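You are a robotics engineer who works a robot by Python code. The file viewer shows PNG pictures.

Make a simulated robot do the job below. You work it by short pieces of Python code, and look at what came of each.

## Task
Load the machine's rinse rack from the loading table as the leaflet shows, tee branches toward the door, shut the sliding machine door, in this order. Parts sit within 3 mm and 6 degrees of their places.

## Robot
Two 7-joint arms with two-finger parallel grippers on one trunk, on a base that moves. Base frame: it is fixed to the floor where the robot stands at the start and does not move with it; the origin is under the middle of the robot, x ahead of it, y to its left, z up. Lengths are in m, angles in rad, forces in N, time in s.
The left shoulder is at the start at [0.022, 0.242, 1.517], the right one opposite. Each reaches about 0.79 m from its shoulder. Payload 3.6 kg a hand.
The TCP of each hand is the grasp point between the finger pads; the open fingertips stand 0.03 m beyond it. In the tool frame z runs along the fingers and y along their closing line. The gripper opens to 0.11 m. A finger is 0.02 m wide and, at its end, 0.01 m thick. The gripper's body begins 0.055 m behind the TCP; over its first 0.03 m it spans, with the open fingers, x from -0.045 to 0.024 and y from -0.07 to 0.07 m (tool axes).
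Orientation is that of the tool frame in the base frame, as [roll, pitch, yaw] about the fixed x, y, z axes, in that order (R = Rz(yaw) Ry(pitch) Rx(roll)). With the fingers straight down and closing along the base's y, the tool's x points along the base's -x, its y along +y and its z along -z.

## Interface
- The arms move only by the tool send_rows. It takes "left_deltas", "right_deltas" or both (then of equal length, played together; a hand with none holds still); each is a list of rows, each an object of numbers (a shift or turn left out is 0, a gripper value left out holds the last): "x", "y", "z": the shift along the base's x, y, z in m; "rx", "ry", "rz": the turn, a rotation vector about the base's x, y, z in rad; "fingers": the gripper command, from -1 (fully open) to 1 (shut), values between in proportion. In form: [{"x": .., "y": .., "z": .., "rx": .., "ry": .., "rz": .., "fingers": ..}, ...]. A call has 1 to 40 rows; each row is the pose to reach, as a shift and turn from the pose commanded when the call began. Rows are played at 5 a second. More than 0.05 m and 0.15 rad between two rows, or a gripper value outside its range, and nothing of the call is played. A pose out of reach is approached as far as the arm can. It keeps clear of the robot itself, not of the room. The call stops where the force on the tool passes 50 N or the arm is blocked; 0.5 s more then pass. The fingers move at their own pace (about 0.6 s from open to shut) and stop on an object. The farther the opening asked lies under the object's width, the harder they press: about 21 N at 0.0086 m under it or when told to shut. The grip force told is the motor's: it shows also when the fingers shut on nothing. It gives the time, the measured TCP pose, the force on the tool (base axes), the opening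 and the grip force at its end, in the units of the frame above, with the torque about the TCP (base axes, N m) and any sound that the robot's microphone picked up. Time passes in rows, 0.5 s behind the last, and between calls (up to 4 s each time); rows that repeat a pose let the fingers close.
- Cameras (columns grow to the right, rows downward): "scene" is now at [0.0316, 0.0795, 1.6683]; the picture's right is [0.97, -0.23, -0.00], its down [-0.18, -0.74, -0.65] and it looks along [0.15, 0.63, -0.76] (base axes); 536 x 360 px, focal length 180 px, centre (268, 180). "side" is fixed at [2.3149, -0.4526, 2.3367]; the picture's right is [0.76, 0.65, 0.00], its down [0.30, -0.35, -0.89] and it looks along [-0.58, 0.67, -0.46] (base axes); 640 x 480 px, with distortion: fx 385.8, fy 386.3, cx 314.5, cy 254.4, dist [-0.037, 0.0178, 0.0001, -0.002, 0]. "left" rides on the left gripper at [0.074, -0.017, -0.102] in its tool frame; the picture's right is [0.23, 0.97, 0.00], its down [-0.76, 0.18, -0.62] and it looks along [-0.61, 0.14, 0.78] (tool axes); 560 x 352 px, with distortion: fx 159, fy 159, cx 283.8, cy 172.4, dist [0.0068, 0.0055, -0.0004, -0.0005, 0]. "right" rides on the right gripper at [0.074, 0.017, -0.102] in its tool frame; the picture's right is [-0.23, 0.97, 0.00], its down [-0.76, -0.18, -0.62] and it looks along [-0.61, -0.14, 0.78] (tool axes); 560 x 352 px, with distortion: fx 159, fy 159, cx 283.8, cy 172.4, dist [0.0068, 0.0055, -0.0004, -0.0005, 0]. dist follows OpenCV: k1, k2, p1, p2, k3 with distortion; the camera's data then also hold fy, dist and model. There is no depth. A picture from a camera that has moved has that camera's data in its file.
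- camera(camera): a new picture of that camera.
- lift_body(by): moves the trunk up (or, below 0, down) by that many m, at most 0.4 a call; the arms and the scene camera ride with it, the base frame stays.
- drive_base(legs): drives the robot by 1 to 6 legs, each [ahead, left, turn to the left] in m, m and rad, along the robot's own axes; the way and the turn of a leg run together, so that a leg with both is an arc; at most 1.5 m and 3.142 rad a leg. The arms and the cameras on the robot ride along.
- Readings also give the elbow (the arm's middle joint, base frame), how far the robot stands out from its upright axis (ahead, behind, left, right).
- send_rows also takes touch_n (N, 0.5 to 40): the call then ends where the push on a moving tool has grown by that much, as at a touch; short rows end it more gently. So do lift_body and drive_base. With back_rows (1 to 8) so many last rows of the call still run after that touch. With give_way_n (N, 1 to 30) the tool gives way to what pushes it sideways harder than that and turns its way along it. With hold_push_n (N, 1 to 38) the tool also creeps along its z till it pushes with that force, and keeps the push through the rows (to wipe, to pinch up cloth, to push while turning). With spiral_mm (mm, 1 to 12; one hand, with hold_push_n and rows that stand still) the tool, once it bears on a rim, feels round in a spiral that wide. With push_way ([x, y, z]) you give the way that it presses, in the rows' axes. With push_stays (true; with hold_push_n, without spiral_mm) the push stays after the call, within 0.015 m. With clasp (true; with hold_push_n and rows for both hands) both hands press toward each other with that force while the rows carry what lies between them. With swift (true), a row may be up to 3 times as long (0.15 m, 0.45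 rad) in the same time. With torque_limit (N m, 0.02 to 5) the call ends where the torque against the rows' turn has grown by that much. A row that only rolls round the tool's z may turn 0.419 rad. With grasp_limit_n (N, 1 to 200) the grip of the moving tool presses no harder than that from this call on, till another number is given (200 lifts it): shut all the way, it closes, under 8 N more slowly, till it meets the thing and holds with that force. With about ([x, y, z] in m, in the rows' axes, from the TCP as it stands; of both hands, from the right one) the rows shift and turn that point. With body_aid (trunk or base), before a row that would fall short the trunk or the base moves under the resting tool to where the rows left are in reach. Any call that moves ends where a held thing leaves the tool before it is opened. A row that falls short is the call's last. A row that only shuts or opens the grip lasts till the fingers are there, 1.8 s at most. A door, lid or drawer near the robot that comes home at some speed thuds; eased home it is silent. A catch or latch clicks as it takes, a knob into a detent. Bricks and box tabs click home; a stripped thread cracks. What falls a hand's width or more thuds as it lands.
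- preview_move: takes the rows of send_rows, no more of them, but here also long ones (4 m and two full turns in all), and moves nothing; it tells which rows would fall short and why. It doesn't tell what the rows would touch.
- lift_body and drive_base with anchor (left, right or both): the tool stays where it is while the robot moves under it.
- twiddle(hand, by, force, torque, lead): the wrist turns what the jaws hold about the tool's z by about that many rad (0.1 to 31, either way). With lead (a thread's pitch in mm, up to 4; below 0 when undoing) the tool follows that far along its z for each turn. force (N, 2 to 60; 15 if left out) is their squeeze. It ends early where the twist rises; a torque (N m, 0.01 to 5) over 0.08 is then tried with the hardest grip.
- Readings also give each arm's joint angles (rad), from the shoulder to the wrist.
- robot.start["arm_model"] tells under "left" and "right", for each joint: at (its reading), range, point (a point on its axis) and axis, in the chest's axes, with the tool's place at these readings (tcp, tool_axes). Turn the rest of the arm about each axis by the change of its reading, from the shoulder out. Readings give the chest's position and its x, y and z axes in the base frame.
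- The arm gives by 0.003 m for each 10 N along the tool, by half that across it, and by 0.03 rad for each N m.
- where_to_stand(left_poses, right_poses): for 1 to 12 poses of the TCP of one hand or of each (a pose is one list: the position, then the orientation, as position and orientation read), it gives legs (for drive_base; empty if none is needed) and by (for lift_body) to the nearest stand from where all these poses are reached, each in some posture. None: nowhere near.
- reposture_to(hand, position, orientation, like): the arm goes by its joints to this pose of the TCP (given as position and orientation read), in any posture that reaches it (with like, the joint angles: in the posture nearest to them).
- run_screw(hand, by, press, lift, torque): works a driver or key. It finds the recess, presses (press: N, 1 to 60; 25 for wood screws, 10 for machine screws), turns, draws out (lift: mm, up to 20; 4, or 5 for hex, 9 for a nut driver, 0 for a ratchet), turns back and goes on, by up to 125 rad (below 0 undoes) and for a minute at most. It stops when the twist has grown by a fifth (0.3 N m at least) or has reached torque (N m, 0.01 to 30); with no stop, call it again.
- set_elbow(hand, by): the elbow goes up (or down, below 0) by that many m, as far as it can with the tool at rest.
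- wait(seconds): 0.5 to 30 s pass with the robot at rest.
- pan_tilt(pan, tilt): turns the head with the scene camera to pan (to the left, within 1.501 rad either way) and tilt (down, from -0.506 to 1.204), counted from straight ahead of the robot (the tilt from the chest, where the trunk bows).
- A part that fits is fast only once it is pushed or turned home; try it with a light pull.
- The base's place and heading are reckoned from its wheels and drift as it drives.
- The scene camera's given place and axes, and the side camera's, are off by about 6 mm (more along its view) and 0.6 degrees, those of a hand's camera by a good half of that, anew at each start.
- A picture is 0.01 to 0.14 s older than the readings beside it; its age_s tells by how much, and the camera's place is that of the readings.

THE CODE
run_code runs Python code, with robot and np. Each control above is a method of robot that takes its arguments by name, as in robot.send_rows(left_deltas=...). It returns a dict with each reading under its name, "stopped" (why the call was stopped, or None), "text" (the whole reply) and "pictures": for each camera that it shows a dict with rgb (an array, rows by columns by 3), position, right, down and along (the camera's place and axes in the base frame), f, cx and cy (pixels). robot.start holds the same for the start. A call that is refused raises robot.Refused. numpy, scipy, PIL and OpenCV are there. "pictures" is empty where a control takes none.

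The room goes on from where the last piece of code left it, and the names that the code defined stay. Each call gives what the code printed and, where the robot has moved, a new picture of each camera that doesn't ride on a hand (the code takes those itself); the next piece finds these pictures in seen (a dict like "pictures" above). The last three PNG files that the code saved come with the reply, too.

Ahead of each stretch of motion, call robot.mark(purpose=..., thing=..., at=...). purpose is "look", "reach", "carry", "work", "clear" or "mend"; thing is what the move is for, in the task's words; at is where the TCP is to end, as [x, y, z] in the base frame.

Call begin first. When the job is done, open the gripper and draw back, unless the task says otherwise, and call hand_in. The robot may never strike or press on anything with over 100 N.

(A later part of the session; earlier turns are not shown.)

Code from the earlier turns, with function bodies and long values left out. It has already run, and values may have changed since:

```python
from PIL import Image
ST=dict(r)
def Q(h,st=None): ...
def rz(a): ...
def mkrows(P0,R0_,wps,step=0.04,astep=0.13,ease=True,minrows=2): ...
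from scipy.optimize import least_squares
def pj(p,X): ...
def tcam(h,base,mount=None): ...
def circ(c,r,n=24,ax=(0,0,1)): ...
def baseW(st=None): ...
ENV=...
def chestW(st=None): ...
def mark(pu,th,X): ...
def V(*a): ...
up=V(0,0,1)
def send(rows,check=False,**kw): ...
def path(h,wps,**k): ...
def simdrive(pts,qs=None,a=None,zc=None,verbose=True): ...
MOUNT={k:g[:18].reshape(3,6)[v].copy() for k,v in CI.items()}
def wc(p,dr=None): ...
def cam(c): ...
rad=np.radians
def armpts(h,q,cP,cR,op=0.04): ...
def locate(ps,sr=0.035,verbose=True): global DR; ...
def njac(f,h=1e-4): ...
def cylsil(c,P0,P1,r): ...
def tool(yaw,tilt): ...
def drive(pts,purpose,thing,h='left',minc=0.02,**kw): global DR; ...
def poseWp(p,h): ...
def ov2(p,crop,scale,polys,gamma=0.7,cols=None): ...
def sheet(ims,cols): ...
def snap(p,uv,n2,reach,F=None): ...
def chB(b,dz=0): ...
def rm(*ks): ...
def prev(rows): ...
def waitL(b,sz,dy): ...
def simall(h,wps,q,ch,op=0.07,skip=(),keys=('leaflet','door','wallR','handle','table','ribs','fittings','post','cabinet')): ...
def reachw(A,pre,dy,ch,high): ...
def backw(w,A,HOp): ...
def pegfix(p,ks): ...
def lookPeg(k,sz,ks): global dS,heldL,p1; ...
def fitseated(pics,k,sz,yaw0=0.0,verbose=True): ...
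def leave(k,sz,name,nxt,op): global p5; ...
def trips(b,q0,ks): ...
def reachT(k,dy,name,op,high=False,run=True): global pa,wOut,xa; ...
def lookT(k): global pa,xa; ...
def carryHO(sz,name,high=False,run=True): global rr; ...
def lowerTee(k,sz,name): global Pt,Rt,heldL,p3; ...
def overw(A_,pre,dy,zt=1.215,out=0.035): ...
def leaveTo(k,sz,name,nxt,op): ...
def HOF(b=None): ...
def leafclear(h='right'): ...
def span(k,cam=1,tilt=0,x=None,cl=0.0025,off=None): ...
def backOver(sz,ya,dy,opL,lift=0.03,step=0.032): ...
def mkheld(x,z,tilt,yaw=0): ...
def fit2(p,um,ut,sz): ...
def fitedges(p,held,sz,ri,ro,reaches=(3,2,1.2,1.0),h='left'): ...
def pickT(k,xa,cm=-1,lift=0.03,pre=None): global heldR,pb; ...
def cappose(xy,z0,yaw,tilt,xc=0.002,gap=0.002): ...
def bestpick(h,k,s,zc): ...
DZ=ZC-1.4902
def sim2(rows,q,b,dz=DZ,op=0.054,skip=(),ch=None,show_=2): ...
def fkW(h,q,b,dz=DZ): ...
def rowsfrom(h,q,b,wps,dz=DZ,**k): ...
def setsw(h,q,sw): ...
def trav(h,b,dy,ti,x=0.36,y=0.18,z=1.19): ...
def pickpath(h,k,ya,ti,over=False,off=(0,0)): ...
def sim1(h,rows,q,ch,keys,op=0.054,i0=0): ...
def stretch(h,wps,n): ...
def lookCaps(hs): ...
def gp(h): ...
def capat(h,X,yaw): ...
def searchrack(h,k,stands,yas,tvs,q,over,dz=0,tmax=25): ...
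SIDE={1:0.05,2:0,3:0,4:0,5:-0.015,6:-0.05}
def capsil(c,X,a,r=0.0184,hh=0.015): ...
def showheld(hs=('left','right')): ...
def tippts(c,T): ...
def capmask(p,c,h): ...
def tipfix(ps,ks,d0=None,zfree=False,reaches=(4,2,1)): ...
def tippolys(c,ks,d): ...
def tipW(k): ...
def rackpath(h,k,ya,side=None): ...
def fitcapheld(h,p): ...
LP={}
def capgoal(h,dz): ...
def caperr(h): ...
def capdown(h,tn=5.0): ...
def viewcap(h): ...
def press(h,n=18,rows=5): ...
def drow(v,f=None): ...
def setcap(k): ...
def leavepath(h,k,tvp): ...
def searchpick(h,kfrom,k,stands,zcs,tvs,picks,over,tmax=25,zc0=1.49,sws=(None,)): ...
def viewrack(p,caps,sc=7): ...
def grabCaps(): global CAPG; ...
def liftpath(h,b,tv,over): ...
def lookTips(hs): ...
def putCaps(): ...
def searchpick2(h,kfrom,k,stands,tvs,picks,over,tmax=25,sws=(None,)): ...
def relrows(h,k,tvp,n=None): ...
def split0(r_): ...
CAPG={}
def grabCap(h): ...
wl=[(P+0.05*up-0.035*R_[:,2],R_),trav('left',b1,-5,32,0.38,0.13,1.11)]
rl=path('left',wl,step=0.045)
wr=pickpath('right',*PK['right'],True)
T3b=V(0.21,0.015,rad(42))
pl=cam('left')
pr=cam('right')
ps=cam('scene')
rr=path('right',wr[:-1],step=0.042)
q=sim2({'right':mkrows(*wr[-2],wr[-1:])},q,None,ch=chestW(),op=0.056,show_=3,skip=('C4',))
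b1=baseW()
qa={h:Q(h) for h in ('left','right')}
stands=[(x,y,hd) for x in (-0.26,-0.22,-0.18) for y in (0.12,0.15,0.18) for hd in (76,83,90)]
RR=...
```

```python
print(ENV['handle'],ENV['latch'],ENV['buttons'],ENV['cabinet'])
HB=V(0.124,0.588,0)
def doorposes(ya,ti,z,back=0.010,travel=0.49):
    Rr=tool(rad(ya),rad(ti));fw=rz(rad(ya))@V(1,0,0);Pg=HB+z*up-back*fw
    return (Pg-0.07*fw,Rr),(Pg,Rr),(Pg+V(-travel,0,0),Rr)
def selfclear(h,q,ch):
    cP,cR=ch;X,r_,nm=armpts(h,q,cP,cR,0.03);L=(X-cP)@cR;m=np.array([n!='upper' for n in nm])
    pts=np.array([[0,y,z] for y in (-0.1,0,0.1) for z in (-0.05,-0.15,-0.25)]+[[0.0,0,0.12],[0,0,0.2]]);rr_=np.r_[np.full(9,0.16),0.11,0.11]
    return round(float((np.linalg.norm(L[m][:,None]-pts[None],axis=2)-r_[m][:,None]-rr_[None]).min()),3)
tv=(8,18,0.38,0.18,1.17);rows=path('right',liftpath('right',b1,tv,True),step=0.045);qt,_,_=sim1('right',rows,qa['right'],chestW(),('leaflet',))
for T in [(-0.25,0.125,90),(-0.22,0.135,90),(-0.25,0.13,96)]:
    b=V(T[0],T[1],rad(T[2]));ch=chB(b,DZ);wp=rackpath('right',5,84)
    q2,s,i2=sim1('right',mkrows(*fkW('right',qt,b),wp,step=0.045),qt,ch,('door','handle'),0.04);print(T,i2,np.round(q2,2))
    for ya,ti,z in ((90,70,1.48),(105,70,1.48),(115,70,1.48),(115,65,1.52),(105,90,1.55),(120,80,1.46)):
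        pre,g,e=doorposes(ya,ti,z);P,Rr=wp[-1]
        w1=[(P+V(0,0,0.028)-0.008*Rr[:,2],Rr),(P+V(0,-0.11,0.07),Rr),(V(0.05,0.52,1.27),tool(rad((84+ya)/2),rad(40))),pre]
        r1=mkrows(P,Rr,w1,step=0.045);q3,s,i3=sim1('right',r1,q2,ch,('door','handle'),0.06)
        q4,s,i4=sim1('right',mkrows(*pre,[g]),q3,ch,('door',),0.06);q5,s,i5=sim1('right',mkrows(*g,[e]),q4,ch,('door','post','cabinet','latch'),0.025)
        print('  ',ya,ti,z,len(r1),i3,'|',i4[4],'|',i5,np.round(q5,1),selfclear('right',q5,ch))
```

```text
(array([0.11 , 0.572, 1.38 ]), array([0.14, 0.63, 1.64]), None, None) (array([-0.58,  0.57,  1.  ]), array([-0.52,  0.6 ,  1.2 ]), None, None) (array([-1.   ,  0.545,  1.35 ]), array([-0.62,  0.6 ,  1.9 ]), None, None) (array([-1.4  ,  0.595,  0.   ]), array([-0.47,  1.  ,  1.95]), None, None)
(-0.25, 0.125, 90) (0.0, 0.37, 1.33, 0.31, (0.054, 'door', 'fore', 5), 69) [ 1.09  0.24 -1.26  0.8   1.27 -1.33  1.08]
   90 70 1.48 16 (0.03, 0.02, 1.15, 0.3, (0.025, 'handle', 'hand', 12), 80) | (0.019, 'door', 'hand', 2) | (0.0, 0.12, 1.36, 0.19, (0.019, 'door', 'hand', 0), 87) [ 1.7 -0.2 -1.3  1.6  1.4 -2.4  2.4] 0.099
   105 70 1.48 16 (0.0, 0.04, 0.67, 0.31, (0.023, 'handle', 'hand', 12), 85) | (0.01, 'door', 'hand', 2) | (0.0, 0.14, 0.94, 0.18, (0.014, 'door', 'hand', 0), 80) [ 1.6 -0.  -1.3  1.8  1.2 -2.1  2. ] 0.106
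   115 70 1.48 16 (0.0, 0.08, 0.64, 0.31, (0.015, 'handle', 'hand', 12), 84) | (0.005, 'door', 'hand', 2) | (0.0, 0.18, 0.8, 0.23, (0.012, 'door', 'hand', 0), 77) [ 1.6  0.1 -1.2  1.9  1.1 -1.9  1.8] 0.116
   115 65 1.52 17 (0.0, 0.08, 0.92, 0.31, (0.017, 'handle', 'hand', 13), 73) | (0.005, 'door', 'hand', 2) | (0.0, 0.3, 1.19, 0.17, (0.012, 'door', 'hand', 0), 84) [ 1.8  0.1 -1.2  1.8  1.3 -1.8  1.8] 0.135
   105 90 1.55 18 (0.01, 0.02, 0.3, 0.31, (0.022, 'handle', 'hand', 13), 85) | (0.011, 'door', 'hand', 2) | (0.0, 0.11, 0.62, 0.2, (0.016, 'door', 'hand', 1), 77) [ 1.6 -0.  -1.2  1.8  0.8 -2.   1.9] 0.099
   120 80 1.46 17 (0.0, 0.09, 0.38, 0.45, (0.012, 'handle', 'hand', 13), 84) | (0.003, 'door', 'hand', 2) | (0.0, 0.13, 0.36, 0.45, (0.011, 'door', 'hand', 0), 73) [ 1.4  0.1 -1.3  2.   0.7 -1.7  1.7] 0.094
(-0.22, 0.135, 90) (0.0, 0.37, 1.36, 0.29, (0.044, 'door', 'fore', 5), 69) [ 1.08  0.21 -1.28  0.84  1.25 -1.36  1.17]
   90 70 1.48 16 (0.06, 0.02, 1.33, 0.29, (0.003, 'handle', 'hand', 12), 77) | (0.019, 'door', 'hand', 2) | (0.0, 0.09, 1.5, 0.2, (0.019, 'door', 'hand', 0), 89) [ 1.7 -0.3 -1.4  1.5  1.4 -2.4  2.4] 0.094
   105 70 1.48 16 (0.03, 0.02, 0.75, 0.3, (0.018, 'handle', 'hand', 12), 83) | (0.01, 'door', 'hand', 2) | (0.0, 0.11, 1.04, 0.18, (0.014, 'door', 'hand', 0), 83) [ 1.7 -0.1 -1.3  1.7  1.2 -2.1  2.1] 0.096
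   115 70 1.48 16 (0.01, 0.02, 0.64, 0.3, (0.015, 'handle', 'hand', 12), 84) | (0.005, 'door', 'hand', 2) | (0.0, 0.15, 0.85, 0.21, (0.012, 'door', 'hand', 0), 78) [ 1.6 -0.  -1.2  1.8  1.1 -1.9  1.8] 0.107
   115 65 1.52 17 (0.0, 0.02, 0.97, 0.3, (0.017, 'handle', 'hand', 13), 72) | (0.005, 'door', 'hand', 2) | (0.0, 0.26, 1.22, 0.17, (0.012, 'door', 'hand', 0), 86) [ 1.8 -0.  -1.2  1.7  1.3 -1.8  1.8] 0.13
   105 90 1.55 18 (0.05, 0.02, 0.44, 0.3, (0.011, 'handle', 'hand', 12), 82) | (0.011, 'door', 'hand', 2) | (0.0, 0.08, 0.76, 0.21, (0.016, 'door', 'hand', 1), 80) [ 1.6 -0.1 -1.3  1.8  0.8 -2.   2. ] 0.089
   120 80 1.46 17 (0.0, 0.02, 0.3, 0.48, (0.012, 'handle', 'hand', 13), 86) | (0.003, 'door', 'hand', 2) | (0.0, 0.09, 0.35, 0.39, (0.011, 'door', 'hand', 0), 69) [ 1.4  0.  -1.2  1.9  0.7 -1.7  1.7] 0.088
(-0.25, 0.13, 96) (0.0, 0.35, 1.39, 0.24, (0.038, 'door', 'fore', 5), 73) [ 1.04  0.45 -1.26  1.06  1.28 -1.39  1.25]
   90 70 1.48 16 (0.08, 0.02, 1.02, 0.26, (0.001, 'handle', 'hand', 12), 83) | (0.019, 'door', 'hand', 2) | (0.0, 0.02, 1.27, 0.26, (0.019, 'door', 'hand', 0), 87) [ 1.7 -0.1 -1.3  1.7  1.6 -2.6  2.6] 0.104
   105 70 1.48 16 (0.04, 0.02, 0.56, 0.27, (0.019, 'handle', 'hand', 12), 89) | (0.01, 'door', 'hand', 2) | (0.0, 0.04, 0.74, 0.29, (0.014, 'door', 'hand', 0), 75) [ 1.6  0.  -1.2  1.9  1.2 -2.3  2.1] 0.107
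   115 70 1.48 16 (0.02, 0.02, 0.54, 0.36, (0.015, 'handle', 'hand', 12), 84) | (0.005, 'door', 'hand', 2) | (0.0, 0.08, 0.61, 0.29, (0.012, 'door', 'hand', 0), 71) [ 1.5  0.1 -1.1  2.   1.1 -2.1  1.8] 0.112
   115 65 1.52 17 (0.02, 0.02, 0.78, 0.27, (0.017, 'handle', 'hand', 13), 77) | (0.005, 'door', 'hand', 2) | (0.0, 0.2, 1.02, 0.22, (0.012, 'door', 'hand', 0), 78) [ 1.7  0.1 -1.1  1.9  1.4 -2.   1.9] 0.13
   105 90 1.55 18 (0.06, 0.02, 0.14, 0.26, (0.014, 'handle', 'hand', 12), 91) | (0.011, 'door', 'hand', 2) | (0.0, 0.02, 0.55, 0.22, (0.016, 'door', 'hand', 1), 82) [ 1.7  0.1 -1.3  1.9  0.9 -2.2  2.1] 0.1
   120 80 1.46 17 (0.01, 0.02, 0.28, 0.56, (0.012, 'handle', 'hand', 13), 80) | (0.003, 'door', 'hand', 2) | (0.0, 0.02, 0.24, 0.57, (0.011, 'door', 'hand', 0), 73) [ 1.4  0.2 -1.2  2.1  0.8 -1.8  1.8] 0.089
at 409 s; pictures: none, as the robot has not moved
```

```python
S3=V(-0.22,0.155,rad(87));wr=liftpath('right',b1,(8,18,0.38,0.18,1.17),True);rr=path('right',wr,step=0.045)
q1=sim2({'right':rr},qa,None,ch=chestW(),op=0.04,show_=3)
w_=simdrive([S3],q1,b1,1.44,verbose=False);print(w_[:4])
sim2({'left':rowsfrom('left',q1,S3,rackpath('left',2,92)),'right':rowsfrom('right',q1,S3,rackpath('right',5,84))},q1,S3,op=0.05,skip=('R2','R5','R2b','R5b','peg2','peg5'),show_=7)
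assert w_[0][0]>0.03
mark('carry','cap',wr[-1][0]);send({'right':rr},check=True);showheld()
if min(ST['left_opening'],ST['right_opening'])>0.035:
    drive([S3],'carry','cap',minc=0.028)
    pl=cam('left');pr=cam('right');ps=cam('scene');locate([pl,pr,ps])
    for p in (pl,pr,ps):
        try: print(p['name'],tipfix([p],(2,5),zfree=True))
        except Exception as e: print(p['name'],e)
    Image.fromarray(sheet([pl['rgb'],pr['rgb']],2)).save('b.png')
```

```text
n13 e0.000 mg(0.27, 'r4') dq0.18 j6 0.87 pair 0.192 [(0.049, 'leaflet', 'r', 'hand', 3), (0.075, 'ribs', 'r', 'hand', 0), (0.115, 'plate', 'r', 'hand', 0)] sw [14, 78] [[1.1, 0.8, -1.3, 2.2, 1.5, -1.9, 1.8]]
[(0.057, 'table', 'body', 'column', (0.21, 0.02, 0.74)), (0.068, 'door', 'left', 'hand', (0.01, 0.13, 1.13)), (0.082, 'handle', 'right', 'wrist', (-0.16, 0.16, 1.42)), (0.083, 'door', 'right', 'hand', (-0.2, 0.16, 1.49))]
  n9 e0.000 mg(0.35, 'r4') dq0.24 j6 1.39 pair 0.068 [(0.008, 'K4', 'r', 'hand', 8), (0.01, 'K1', 'l', 'hand', 7), (0.01, 'K6', 'r', 'hand', 8), (0.013, 'K3', 'l', 'hand', 7), (0.014, 'R1', 'l', 'hand', 7), (0.014, 'R4', 'r', 'hand', 8), (0.014, 'R6', 'r', 'hand', 8)] sw [23, 69] [[0.6, 0.0, -0.6, 1.2, 0.5, -1.5, 1.1], [1.1, 0.2, -1.3, 0.9, 1.2, -1.4, 1.2]]
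left [0.4053 0.3655 1.1124] F [-0.4  0.8 -0.8] T [-0.04  0.02  0.03] open 0.0371 21.6 q [ 0.09  0.19 -0.52  2.22  0.66 -2.07  1.16] elb [0.072 0.276 1.13 ]
right [0.6081 0.1406 1.1691] F [0.1 0.3 0.1] T [-0.03  0.02 -0.02] open 0.0372 20.9 q [ 1.08  0.85 -1.34  2.24  1.52 -1.86  1.79] elb [ 0.69  -0.169  1.331]
base [0.2096 0.0169 0.7437] chest z 1.4421 t 412.2
   (0.057, 'table', 'body', 'column', (0.21, 0.02, 0.74)) (0.067, 'door', 'left', 'hand', (0.01, 0.13, 1.13))
left [-0.3255  0.5389  1.1117] F [-1.4 -0.3 -0.5] T [0.05 0.01 0.  ] open 0.0371 20.9 q [ 0.09  0.19 -0.52  2.22  0.66 -2.07  1.17] elb [-0.501  0.242  1.129]
right [-0.0218  0.5219  1.1687] F [ 0.7 -0.  -0.4] T [0.   0.03 0.01] open 0.0372 20.6 q [ 1.08  0.85 -1.34  2.24  1.52 -1.86  1.79] elb [0.252 0.353 1.333]
base [-0.2157  0.1546  1.514 ] chest z 1.4411 t 416.3
fix: base [-0.2094  0.1543  1.4978] shift [ 0.0063 -0.0003 -0.0162] inl 16 / 21 med 0.4 {'lmach': 1, 'rmach': 1, 'stable': 3, 'sdoor': 1, 'sfloor': 9, 'smach': 1}
left (array([-0.0009, -0.0003, -0.0004]), 0.23, [(2, 10), (5, 15)], np.float64(0.24))
right (array([-0.0023,  0.0005,  0.0001]), 0.14, [(2, 15)], np.float64(0.06))
scene (array([ 0.0003, -0.0023,  0.0003]), 0.13, [(2, 15), (5, 15)], np.float64(-0.09))
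at 416 s; pictures: scene, side, a.png, b.png
```

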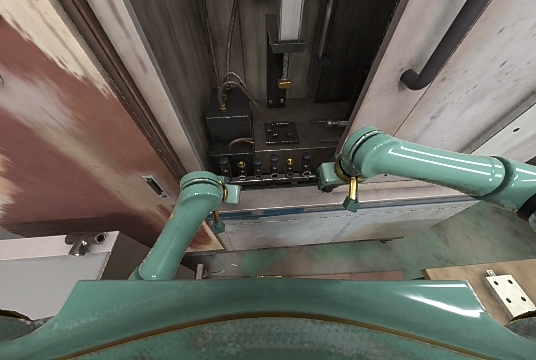

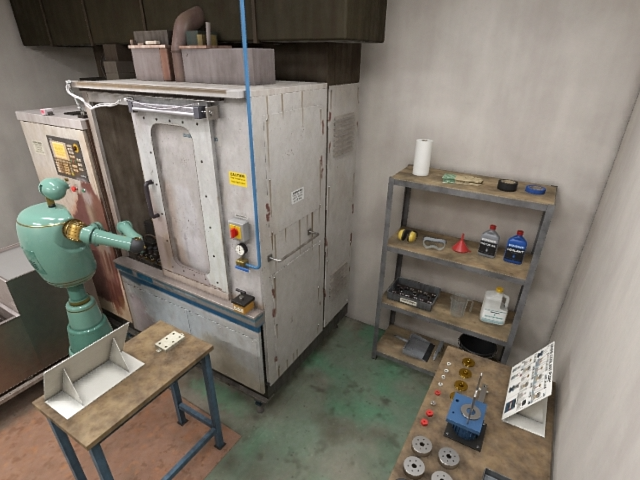

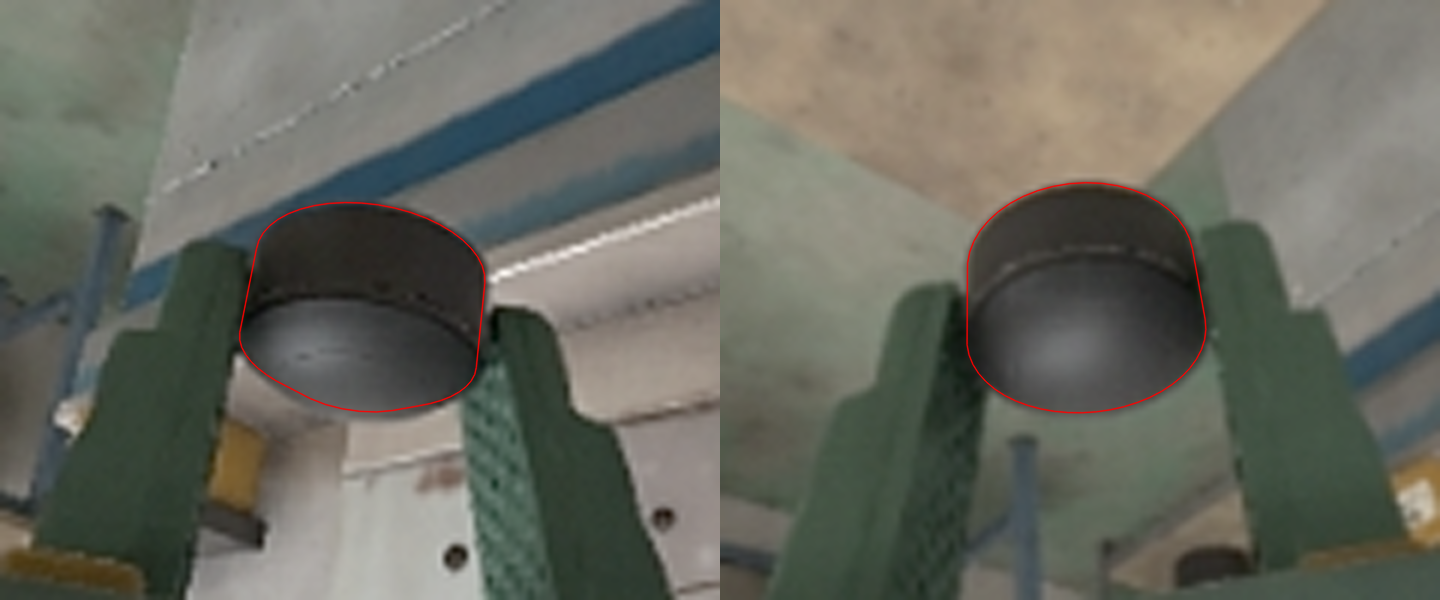

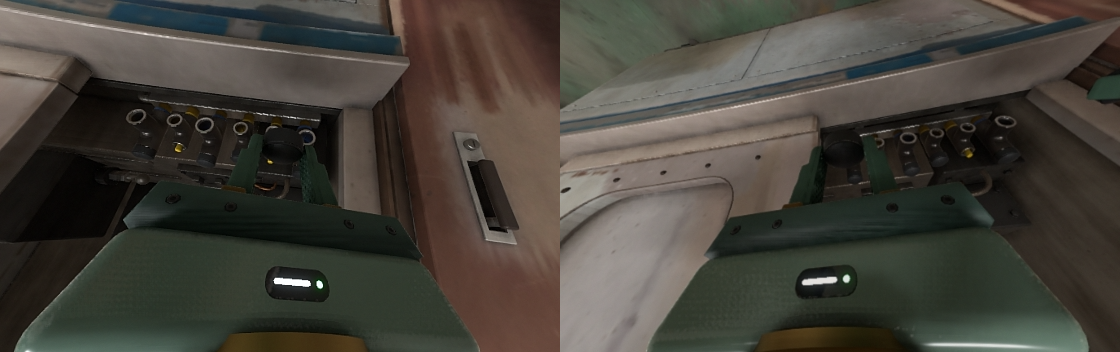

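```python
JOB={'left':(2,91),'right':(5,86)};qa={h:Q(h) for h in ('left','right')};DT={'left':V(-0.0009,-0.0003,0),'right':V(-0.0015,0,0)};SIDE[5]=0
wl=rackpath('left',*JOB['left']);wr=rackpath('right',*JOB['right'])
rr=path('right',wr[:2],step=0.036);rl=path('left',wl[:2],step=0.036)
q=sim2({'left':rl,'right':rr},qa,None,ch=chestW(),op=0.04,show_=6)
q=sim2({'left':mkrows(*wl[1],wl[2:]),'right':mkrows(*wr[1],wr[2:])},q,None,ch=chestW(),op=0.048,show_=6,skip=('R2','R5','R2b','R5b','peg2','peg5'))
print(prev({'left':rl+mkrows(*wl[1],wl[2:]),'right':rr+mkrows(*wr[1],wr[2:])}))
```

```text
n8 e0.000 mg(0.35, 'r4') dq0.23 j6 1.50 pair 0.080 [(0.019, 'K4', 'r', 'hand', 7), (0.02, 'K1', 'l', 'hand', 6), (0.023, 'K6', 'r', 'hand', 7), (0.023, 'hose', 'l', 'hand', 6), (0.032, 'K3', 'l', 'hand', 6), (0.032, 'R4', 'r', 'hand', 7)] sw [21, 67] [[0.6, 0.1, -0.5, 1.4, 0.5, -1.7, 1.1], [1.1, 0.2, -1.3, 1.0, 1.3, -1.5, 1.2]]
  n3 e0.000 mg(0.46, 'l2') dq0.08 j6 1.37 pair 0.081 [(0.008, 'K4', 'r', 'hand', 2), (0.01, 'K1', 'l', 'hand', 2), (0.012, 'K6', 'r', 'hand', 2), (0.013, 'R4', 'r', 'hand', 2), (0.014, 'R1', 'l', 'hand', 2), (0.015, 'K3', 'l', 'hand', 2)] sw [23, 67] [[0.6, 0.1, -0.6, 1.3, 0.5, -1.5, 1.1], [1.1, 0.1, -1.3, 0.8, 1.2, -1.4, 1.2]]
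every row is in reach
at 416 s; pictures: scene, side
```

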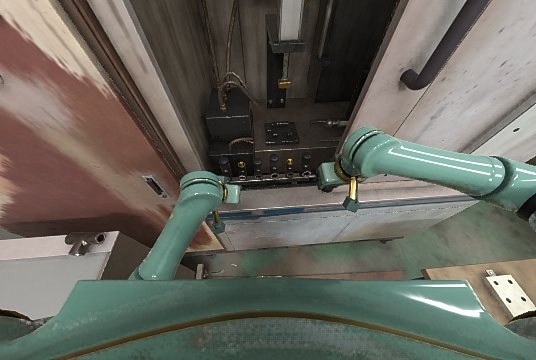

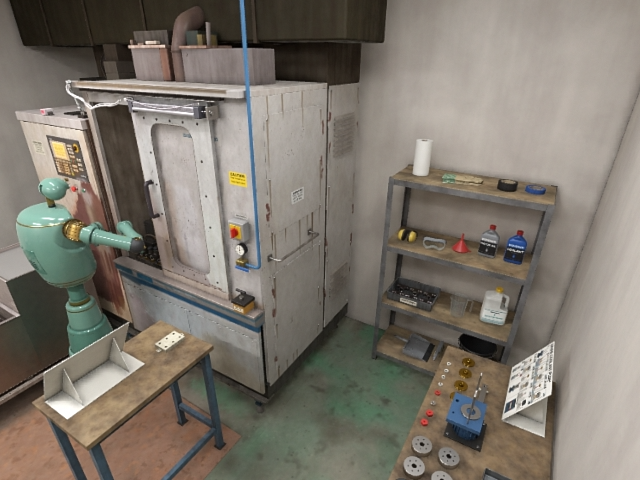

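```python
mark('carry','cap',wl[1][0]);send({'left':rl,'right':rr},check=True)
lookTips(('left','right'))
for h in JOB:
    print(h,tipfix([LP[h]],[JOB[h][0]],d0=V(*DT[h][:2],0),zfree=False))
```

```text
left [-0.2802  0.7264  1.0898] F [-0.4 -1.2 -1.1] T [ 0.01 -0.   -0.01] open 0.0371 21.2 q [ 0.6   0.04 -0.53  1.38  0.52 -1.69  1.12] elb [-0.432  0.386  1.192]
right [-0.0792  0.7349  1.0902] F [-0.5 -0.3  0.4] T [-0.02 -0.02 -0.02] open 0.0372 21.3 q [ 1.13  0.17 -1.28  0.98  1.3  -1.5   1.24] elb [0.076 0.442 1.306]
base [-0.2094  0.1543  1.4978] chest z 1.4409 t 418.3
left tips (array([-0.0015,  0.0005, -0.0008]), 0.17, [(2, 15), (5, 9)], np.float64(0.33)) cap over tip [ 0.0008 -0.0017  0.032 ] alone [-0.0012 -0.0013  0.    ]
right tips (array([-0.0001, -0.0011, -0.0006]), 0.28, [(2, 11), (5, 14)], np.float64(0.24)) cap over tip [-0.0029  0.      0.0319] alone [-0.0006 -0.0021  0.    ]
left (array([-0.0012, -0.001 ,  0.    ]), 0.12, [(2, 15)], np.float64(0.12))
right (array([-0.0006, -0.0022,  0.    ]), 0.14, [(5, 13)], np.float64(0.06))
at 418 s; pictures: scene, side, a.png
```

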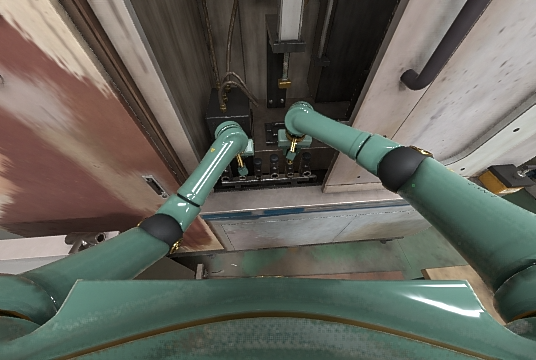

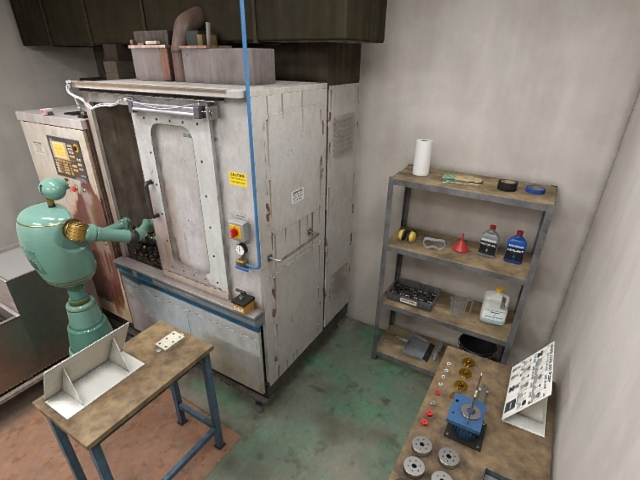

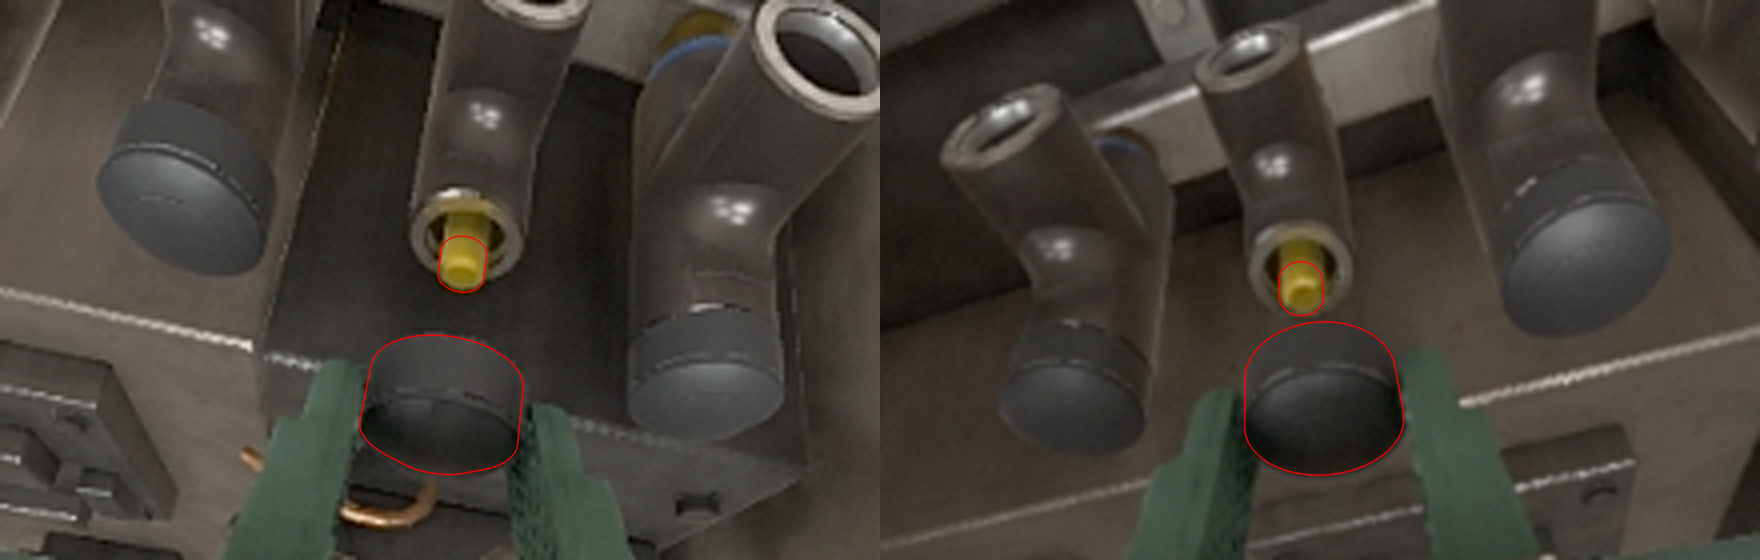

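```python
DT={'left':V(-0.0013,-0.0002,-0.0004),'right':V(-0.0004,-0.0016,-0.0003)}
putCaps()
```

```text
left [-0.2811  0.728   1.0671] F [-0.1 -0.3 -0.7] T [ 0.02  0.01 -0.02] open 0.0371 20.9 q [ 0.6   0.05 -0.56  1.31  0.49 -1.6   1.1 ] elb [-0.435  0.388  1.192]
right [-0.0752  0.7344  1.0663] F [ 0.6  0.4 -0.1] T [ 0.    0.02 -0.02] open 0.0372 20.6 q [ 1.09  0.16 -1.29  0.93  1.25 -1.43  1.2 ] elb [0.073 0.439 1.294]
base [-0.2094  0.1543  1.4978] chest z 1.4409 t 419.9
left [-0.0001  0.0004  0.0088]
right [0.0014 0.     0.0078]
STOPPED: stopped in row 4 (left hand): the force on the tool changed by as much as was asked; the commanded pose now lies on the row's line, as far along as the tool got
left [-0.2798  0.7268  1.0568] F [ 0.2 -0.4 -0.3] T [0.01 0.01 0.  ] open 0.0371 21.1 q [ 0.59  0.05 -0.57  1.29  0.47 -1.56  1.1 ] elb [-0.436  0.385  1.189]
right [-0.0759  0.734   1.0566] F [-0.1 -0.2  0. ] T [0.   0.03 0.  ] open 0.0372 20.9 q [ 1.08  0.14 -1.28  0.9   1.24 -1.4   1.18] elb [0.072 0.435 1.296]
base [-0.2094  0.1543  1.4978] chest z 1.4409 t 421.3
NOTE ["stopped in row 4 (left hand): the force on the tool changed by as much as was asked; the commanded pose now lies on the row's line, as far along as the tool got"]
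left [ 0.0012 -0.0007 -0.0015]
right [ 0.0008 -0.0005 -0.0019]
at 421 s; pictures: scene, side, a.png
```

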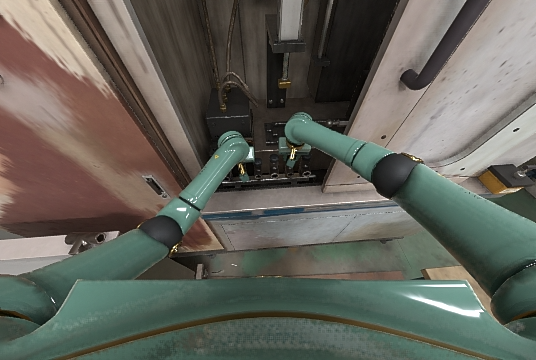

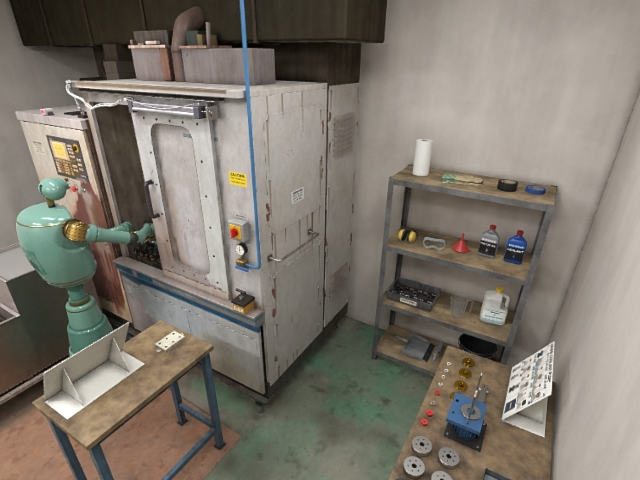

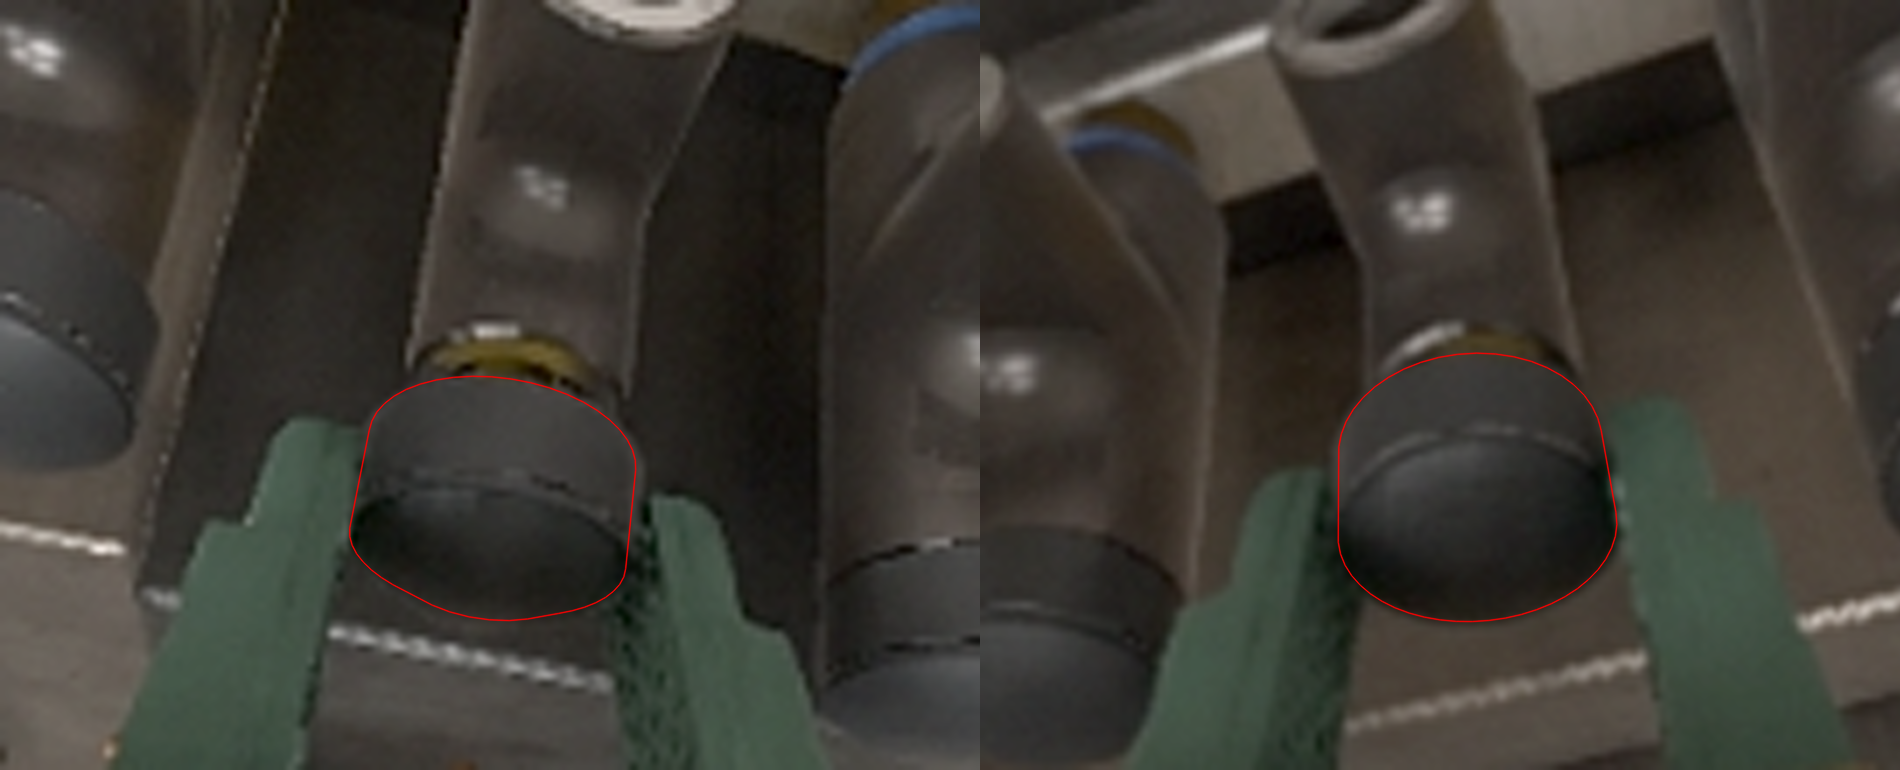

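```python
pL=cam('left');pR=cam('right');ims=[]
for h,p in (('left',pL),('right',pR)):
    k=JOB[h][0];P,Rr=poseWp(p,h);Cc=P+Rr@CAPG[h][0];print(h,'cap',Cc-tipW(k))
    for j in (k-1,k,k+1): fitseated([p],j,'LSSLSL'[j-1])
    print('  before:');fitseated([LP[h]],k,'S')
    c=wc(p);m=pj(c,Cc[None])[0][0].astype(int);T=tipW(k)+DT[h]
    polys=[pj(c,circ(T-0.0135*up,r_,60))[0] for r_ in (0.0155,0.0102)]+[capsil(tcam(h,p,MOUNT[h]),*CAPG[h])]
    ims.append(ov2(c,(m[0]-35,m[1]-35,m[0]+35,m[1]+35),13,polys))
Image.fromarray(sheet(ims,2)).save('a.png');print(DT)
```

```text
left cap [-0.0001 -0.0009 -0.0019]
tee 1 shift [ 0.0011 -0.0024  0.0012] yaw 0.5 lean [ 0.2 -0.2] res 0.19 113
tee 2 shift [ 0.     -0.0032  0.0055] yaw -0.0 lean [ 1.4 -0.3] res 0.25 134
tee 3 shift [-0.0021 -0.002   0.003 ] yaw -0.6 lean [ 0.7 -0.1] res 0.27 121
  before:
tee 2 shift [-0.0006 -0.0017  0.0021] yaw -0.4 lean [ 0.1 -0.3] res 0.33 166
right cap [ 0.0004 -0.0021 -0.0022]
tee 4 shift [ 0.0016 -0.0033  0.0042] yaw 0.8 lean [ 0.6 -0.1] res 0.22 94
tee 5 shift [-0.0014 -0.0025  0.0065] yaw -0.5 lean [1.9 0.6] res 0.26 97
tee 6 shift [-0.0026  0.0001  0.0014] yaw 1.2 lean [ 1.2 -0.1] res 0.18 95
  before:
tee 5 shift [-0.0014 -0.0009 -0.0003] yaw 0.4 lean [0.  0.9] res 0.36 128
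{'left': array([-0.0013, -0.0002, -0.0004]), 'right': array([-0.0004, -0.0016, -0.0003])}
at 421 s; pictures: a.png
```

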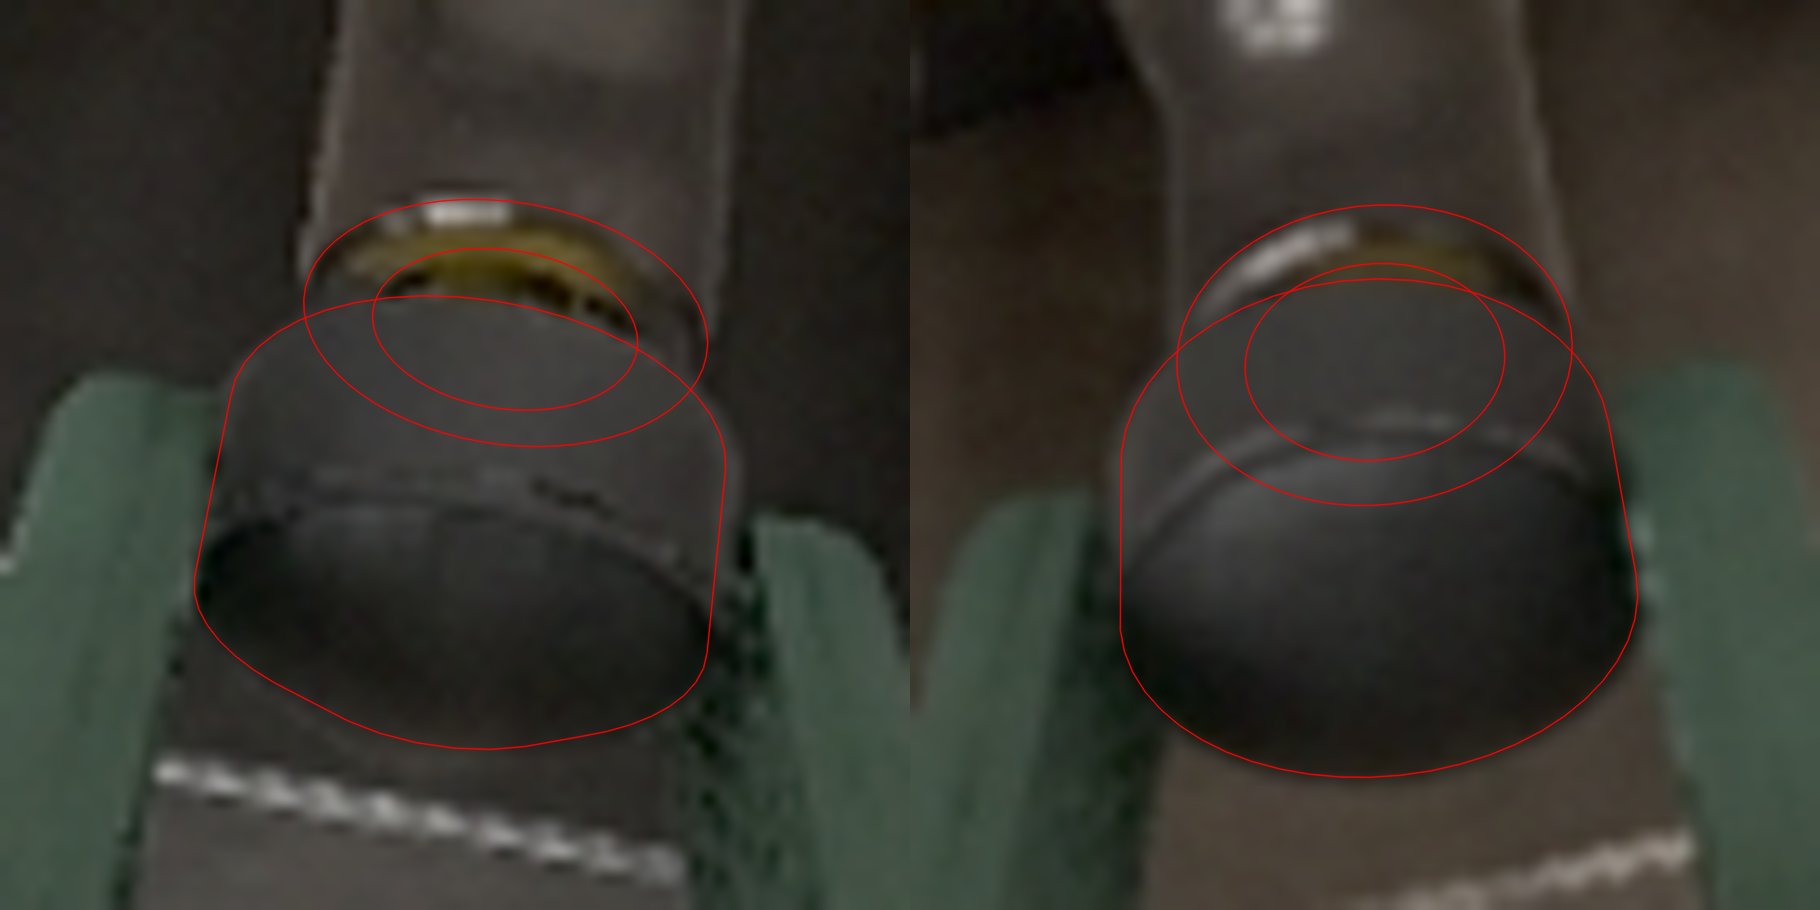

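```python
DT['left']=DT['left']+V(0.0002,0.0023,-0.0016)
mark('mend','cap',capgoal('left',-0.012)[0])
rows={'left':[capgoal('left',z)+(None,) for z in [0.0015,-0.003,-0.008,-0.0135]],'right':[capgoal('right',z)+(None,) for z in [-0.002,-0.004,-0.008,-0.0135]]}
send(rows,touch_n=6.0)
for h in JOB: print(h,caperr(h))
Image.fromarray(sheet([viewcap('left'),viewcap('right')],2)[:,:1900]).save('a.png')
```

```text
STOPPED: stopped in row 4 (left hand): the force on the tool changed by as much as was asked; the commanded pose now lies on the row's line, as far along as the tool got
left [-0.2813  0.73    1.0578] F [-1.3 -0.9  0.3] T [-0.02 -0.01  0.06] open 0.0371 21.4 q [ 0.6   0.04 -0.56  1.27  0.47 -1.55  1.09] elb [-0.435  0.385  1.193]
right [-0.077   0.7361  1.0573] F [-0.8 -0.1 -0.5] T [ 0.    0.03 -0.02] open 0.0372 20.3 q [ 1.08  0.14 -1.28  0.88  1.24 -1.4   1.17] elb [0.067 0.436 1.293]
base [-0.2094  0.1544  1.4978] chest z 1.4409 t 422.5
NOTE ["stopped in row 4 (left hand): the force on the tool changed by as much as was asked; the commanded pose now lies on the row's line, as far along as the tool got"]
left [-0.0006  0.0002  0.0011]
right [-0.0003  0.0015 -0.0013]
at 423 s; pictures: scene, side, a.png
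```

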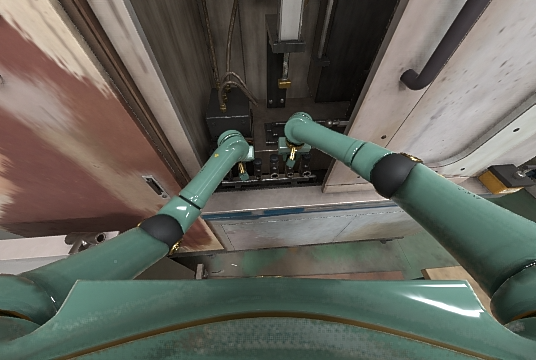

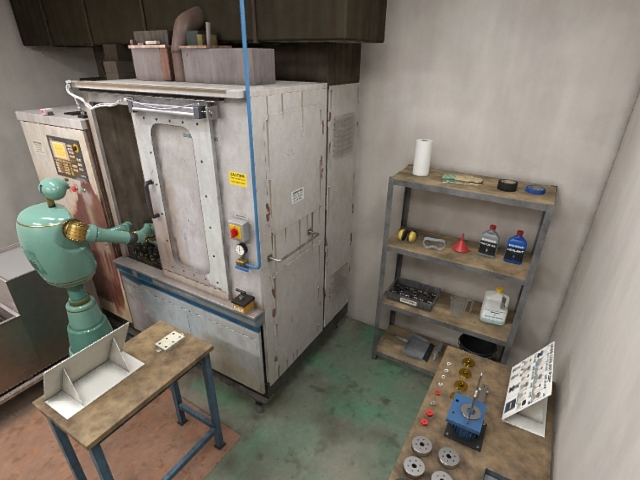

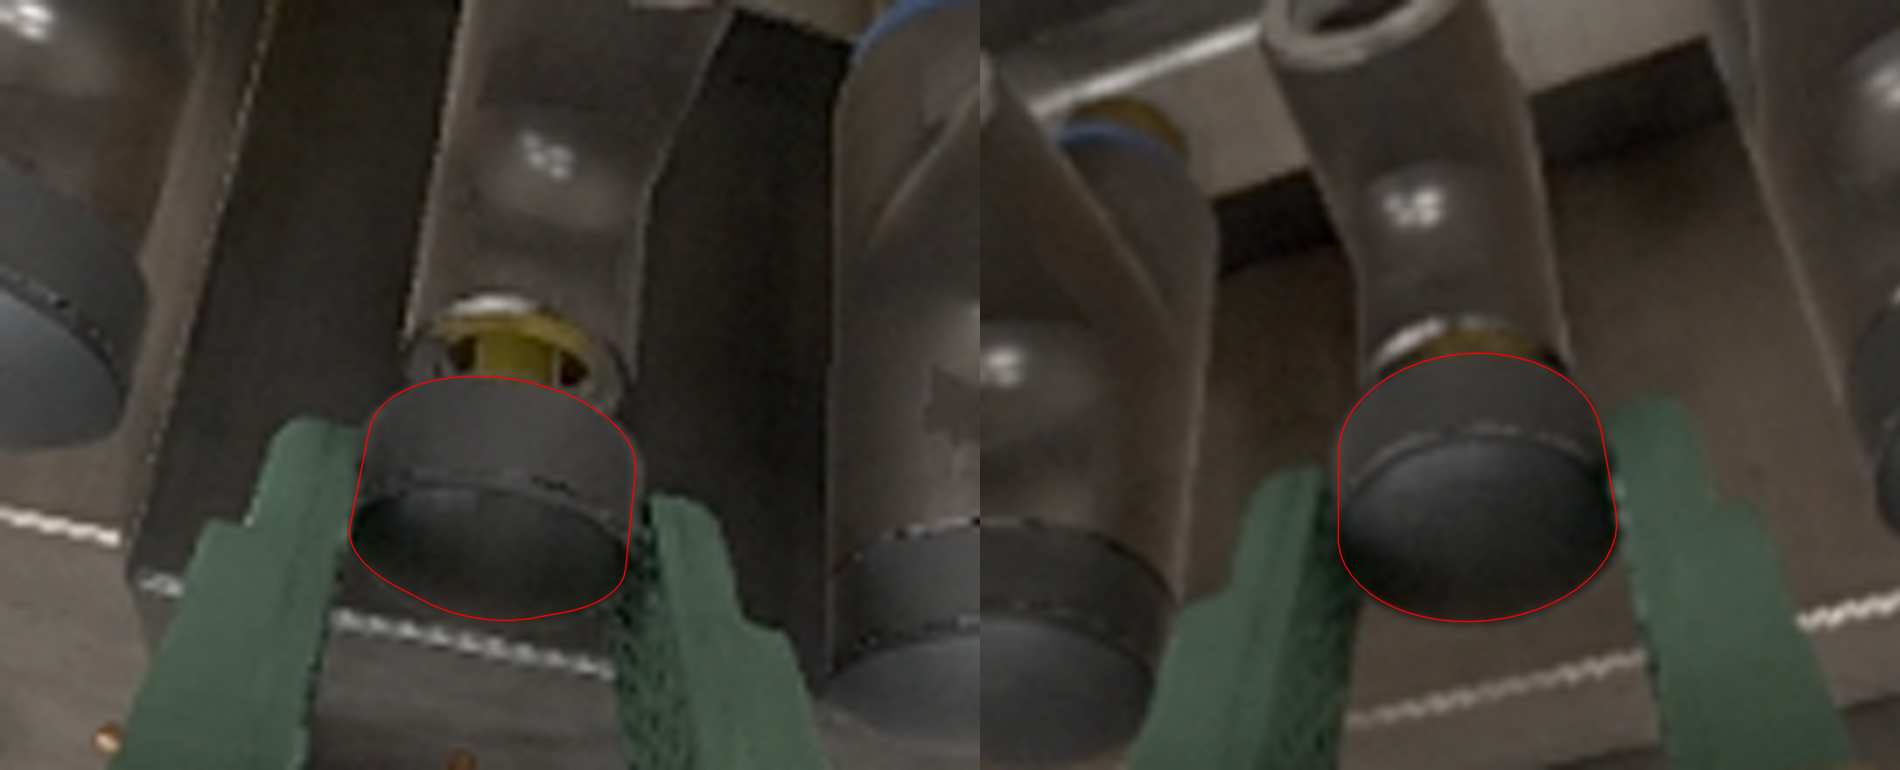

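```python
pL2=cam('left');pR2=cam('right')
def edgefit(h,p,k,gap):
    """fit tee top (free xy) and the cap's near lower edge, with the cap's underside gap above the tip"""
    c=wc(p);o=np.array(c['position']);T=tipW(k)+V(0,0,-0.0004);v=o-T;v[2]=0;v/=np.linalg.norm(v);s=np.cross(up,v)
    def arcfit(z,r,x0,angs):
        x=x0.copy()
        for reach in (3,1.5,1):
            E=np.array([np.cos(a)*v+np.sin(a)*s for a in angs]);X=V(x[0],x[1],z)+r*E;uv=pj(c,X)[0];n2=pj(c,X+0.0005*E)[0]-uv;n2/=np.linalg.norm(n2,axis=1)[:,None]
            q,ok=snap(p,uv,n2,reach);f=lambda y:((pj(c,V(y[0],y[1],z)+r*E[ok])[0]-q[ok])*n2[ok]).sum(1)
            s_=least_squares(f,x,jac=njac(f),loss='cauchy',f_scale=0.4,x_scale=0.001);x=s_.x
        return x
    P,Rr=poseWp(p,h);C=P+Rr@CAPG[h][0];c0=tcam(h,p,MOUNT[h])
    # slide the modelled cap along the camera ray till its underside is at the wanted height
    near=C+0.0185*v;ray=near-o;t=(T[2]+gap-near[2])/ray[2];C2=C+t*ray
    return C-T,C2-T
for h,ps_ in (('left',(pL,pL2)),('right',(pR,pR2))):
    for p in ps_:
        print(h,[np.round(edgefit(h,p,JOB[h][0],g)[1],4) for g in (0.001,0,-0.001)],'model',edgefit(h,p,JOB[h][0],0)[0])
c=wc(pL2);P,Rr=poseWp(pL2,'left');m=pj(c,(P+Rr@CAPG['left'][0])[None])[0][0].astype(int);T=tipW(2)+V(-0.0013,-0.0002,-0.0004)
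polys=[pj(c,circ(T-0.0135*up,r_,60))[0] for r_ in (0.0155,0.0102)]+[capsil(tcam('left',pL2,MOUNT['left']),*CAPG['left']),cylsil(c,T-0.012*up,T,0.006)]
Image.fromarray(ov2(c,(m[0]-35,m[1]-35,m[0]+35,m[1]+35),14,polys)).save('a.png')
```

```text
left [array([ 0.0003, -0.0044,  0.001 ]), array([ 0.0001, -0.003 ,  0.    ]), array([-0.0001, -0.0016, -0.001 ])] model [-0.0001 -0.0009 -0.0015]
left [array([-0.0014,  0.0002,  0.001 ]), array([-0.0016,  0.0016,  0.    ]), array([-0.0018,  0.003 , -0.001 ])] model [-0.0017  0.0023 -0.0005]
right [array([-0.0001, -0.0044,  0.001 ]), array([ 0.    , -0.0036,  0.    ]), array([ 0.0002, -0.0027, -0.001 ])] model [ 0.0004 -0.0021 -0.0018]
right [array([-0.0011, -0.0018,  0.001 ]), array([-0.0009, -0.001 ,  0.    ]), array([-0.0008, -0.0002, -0.001 ])] model [-0.0007 -0.0001 -0.0012]
at 423 s; pictures: a.png
```

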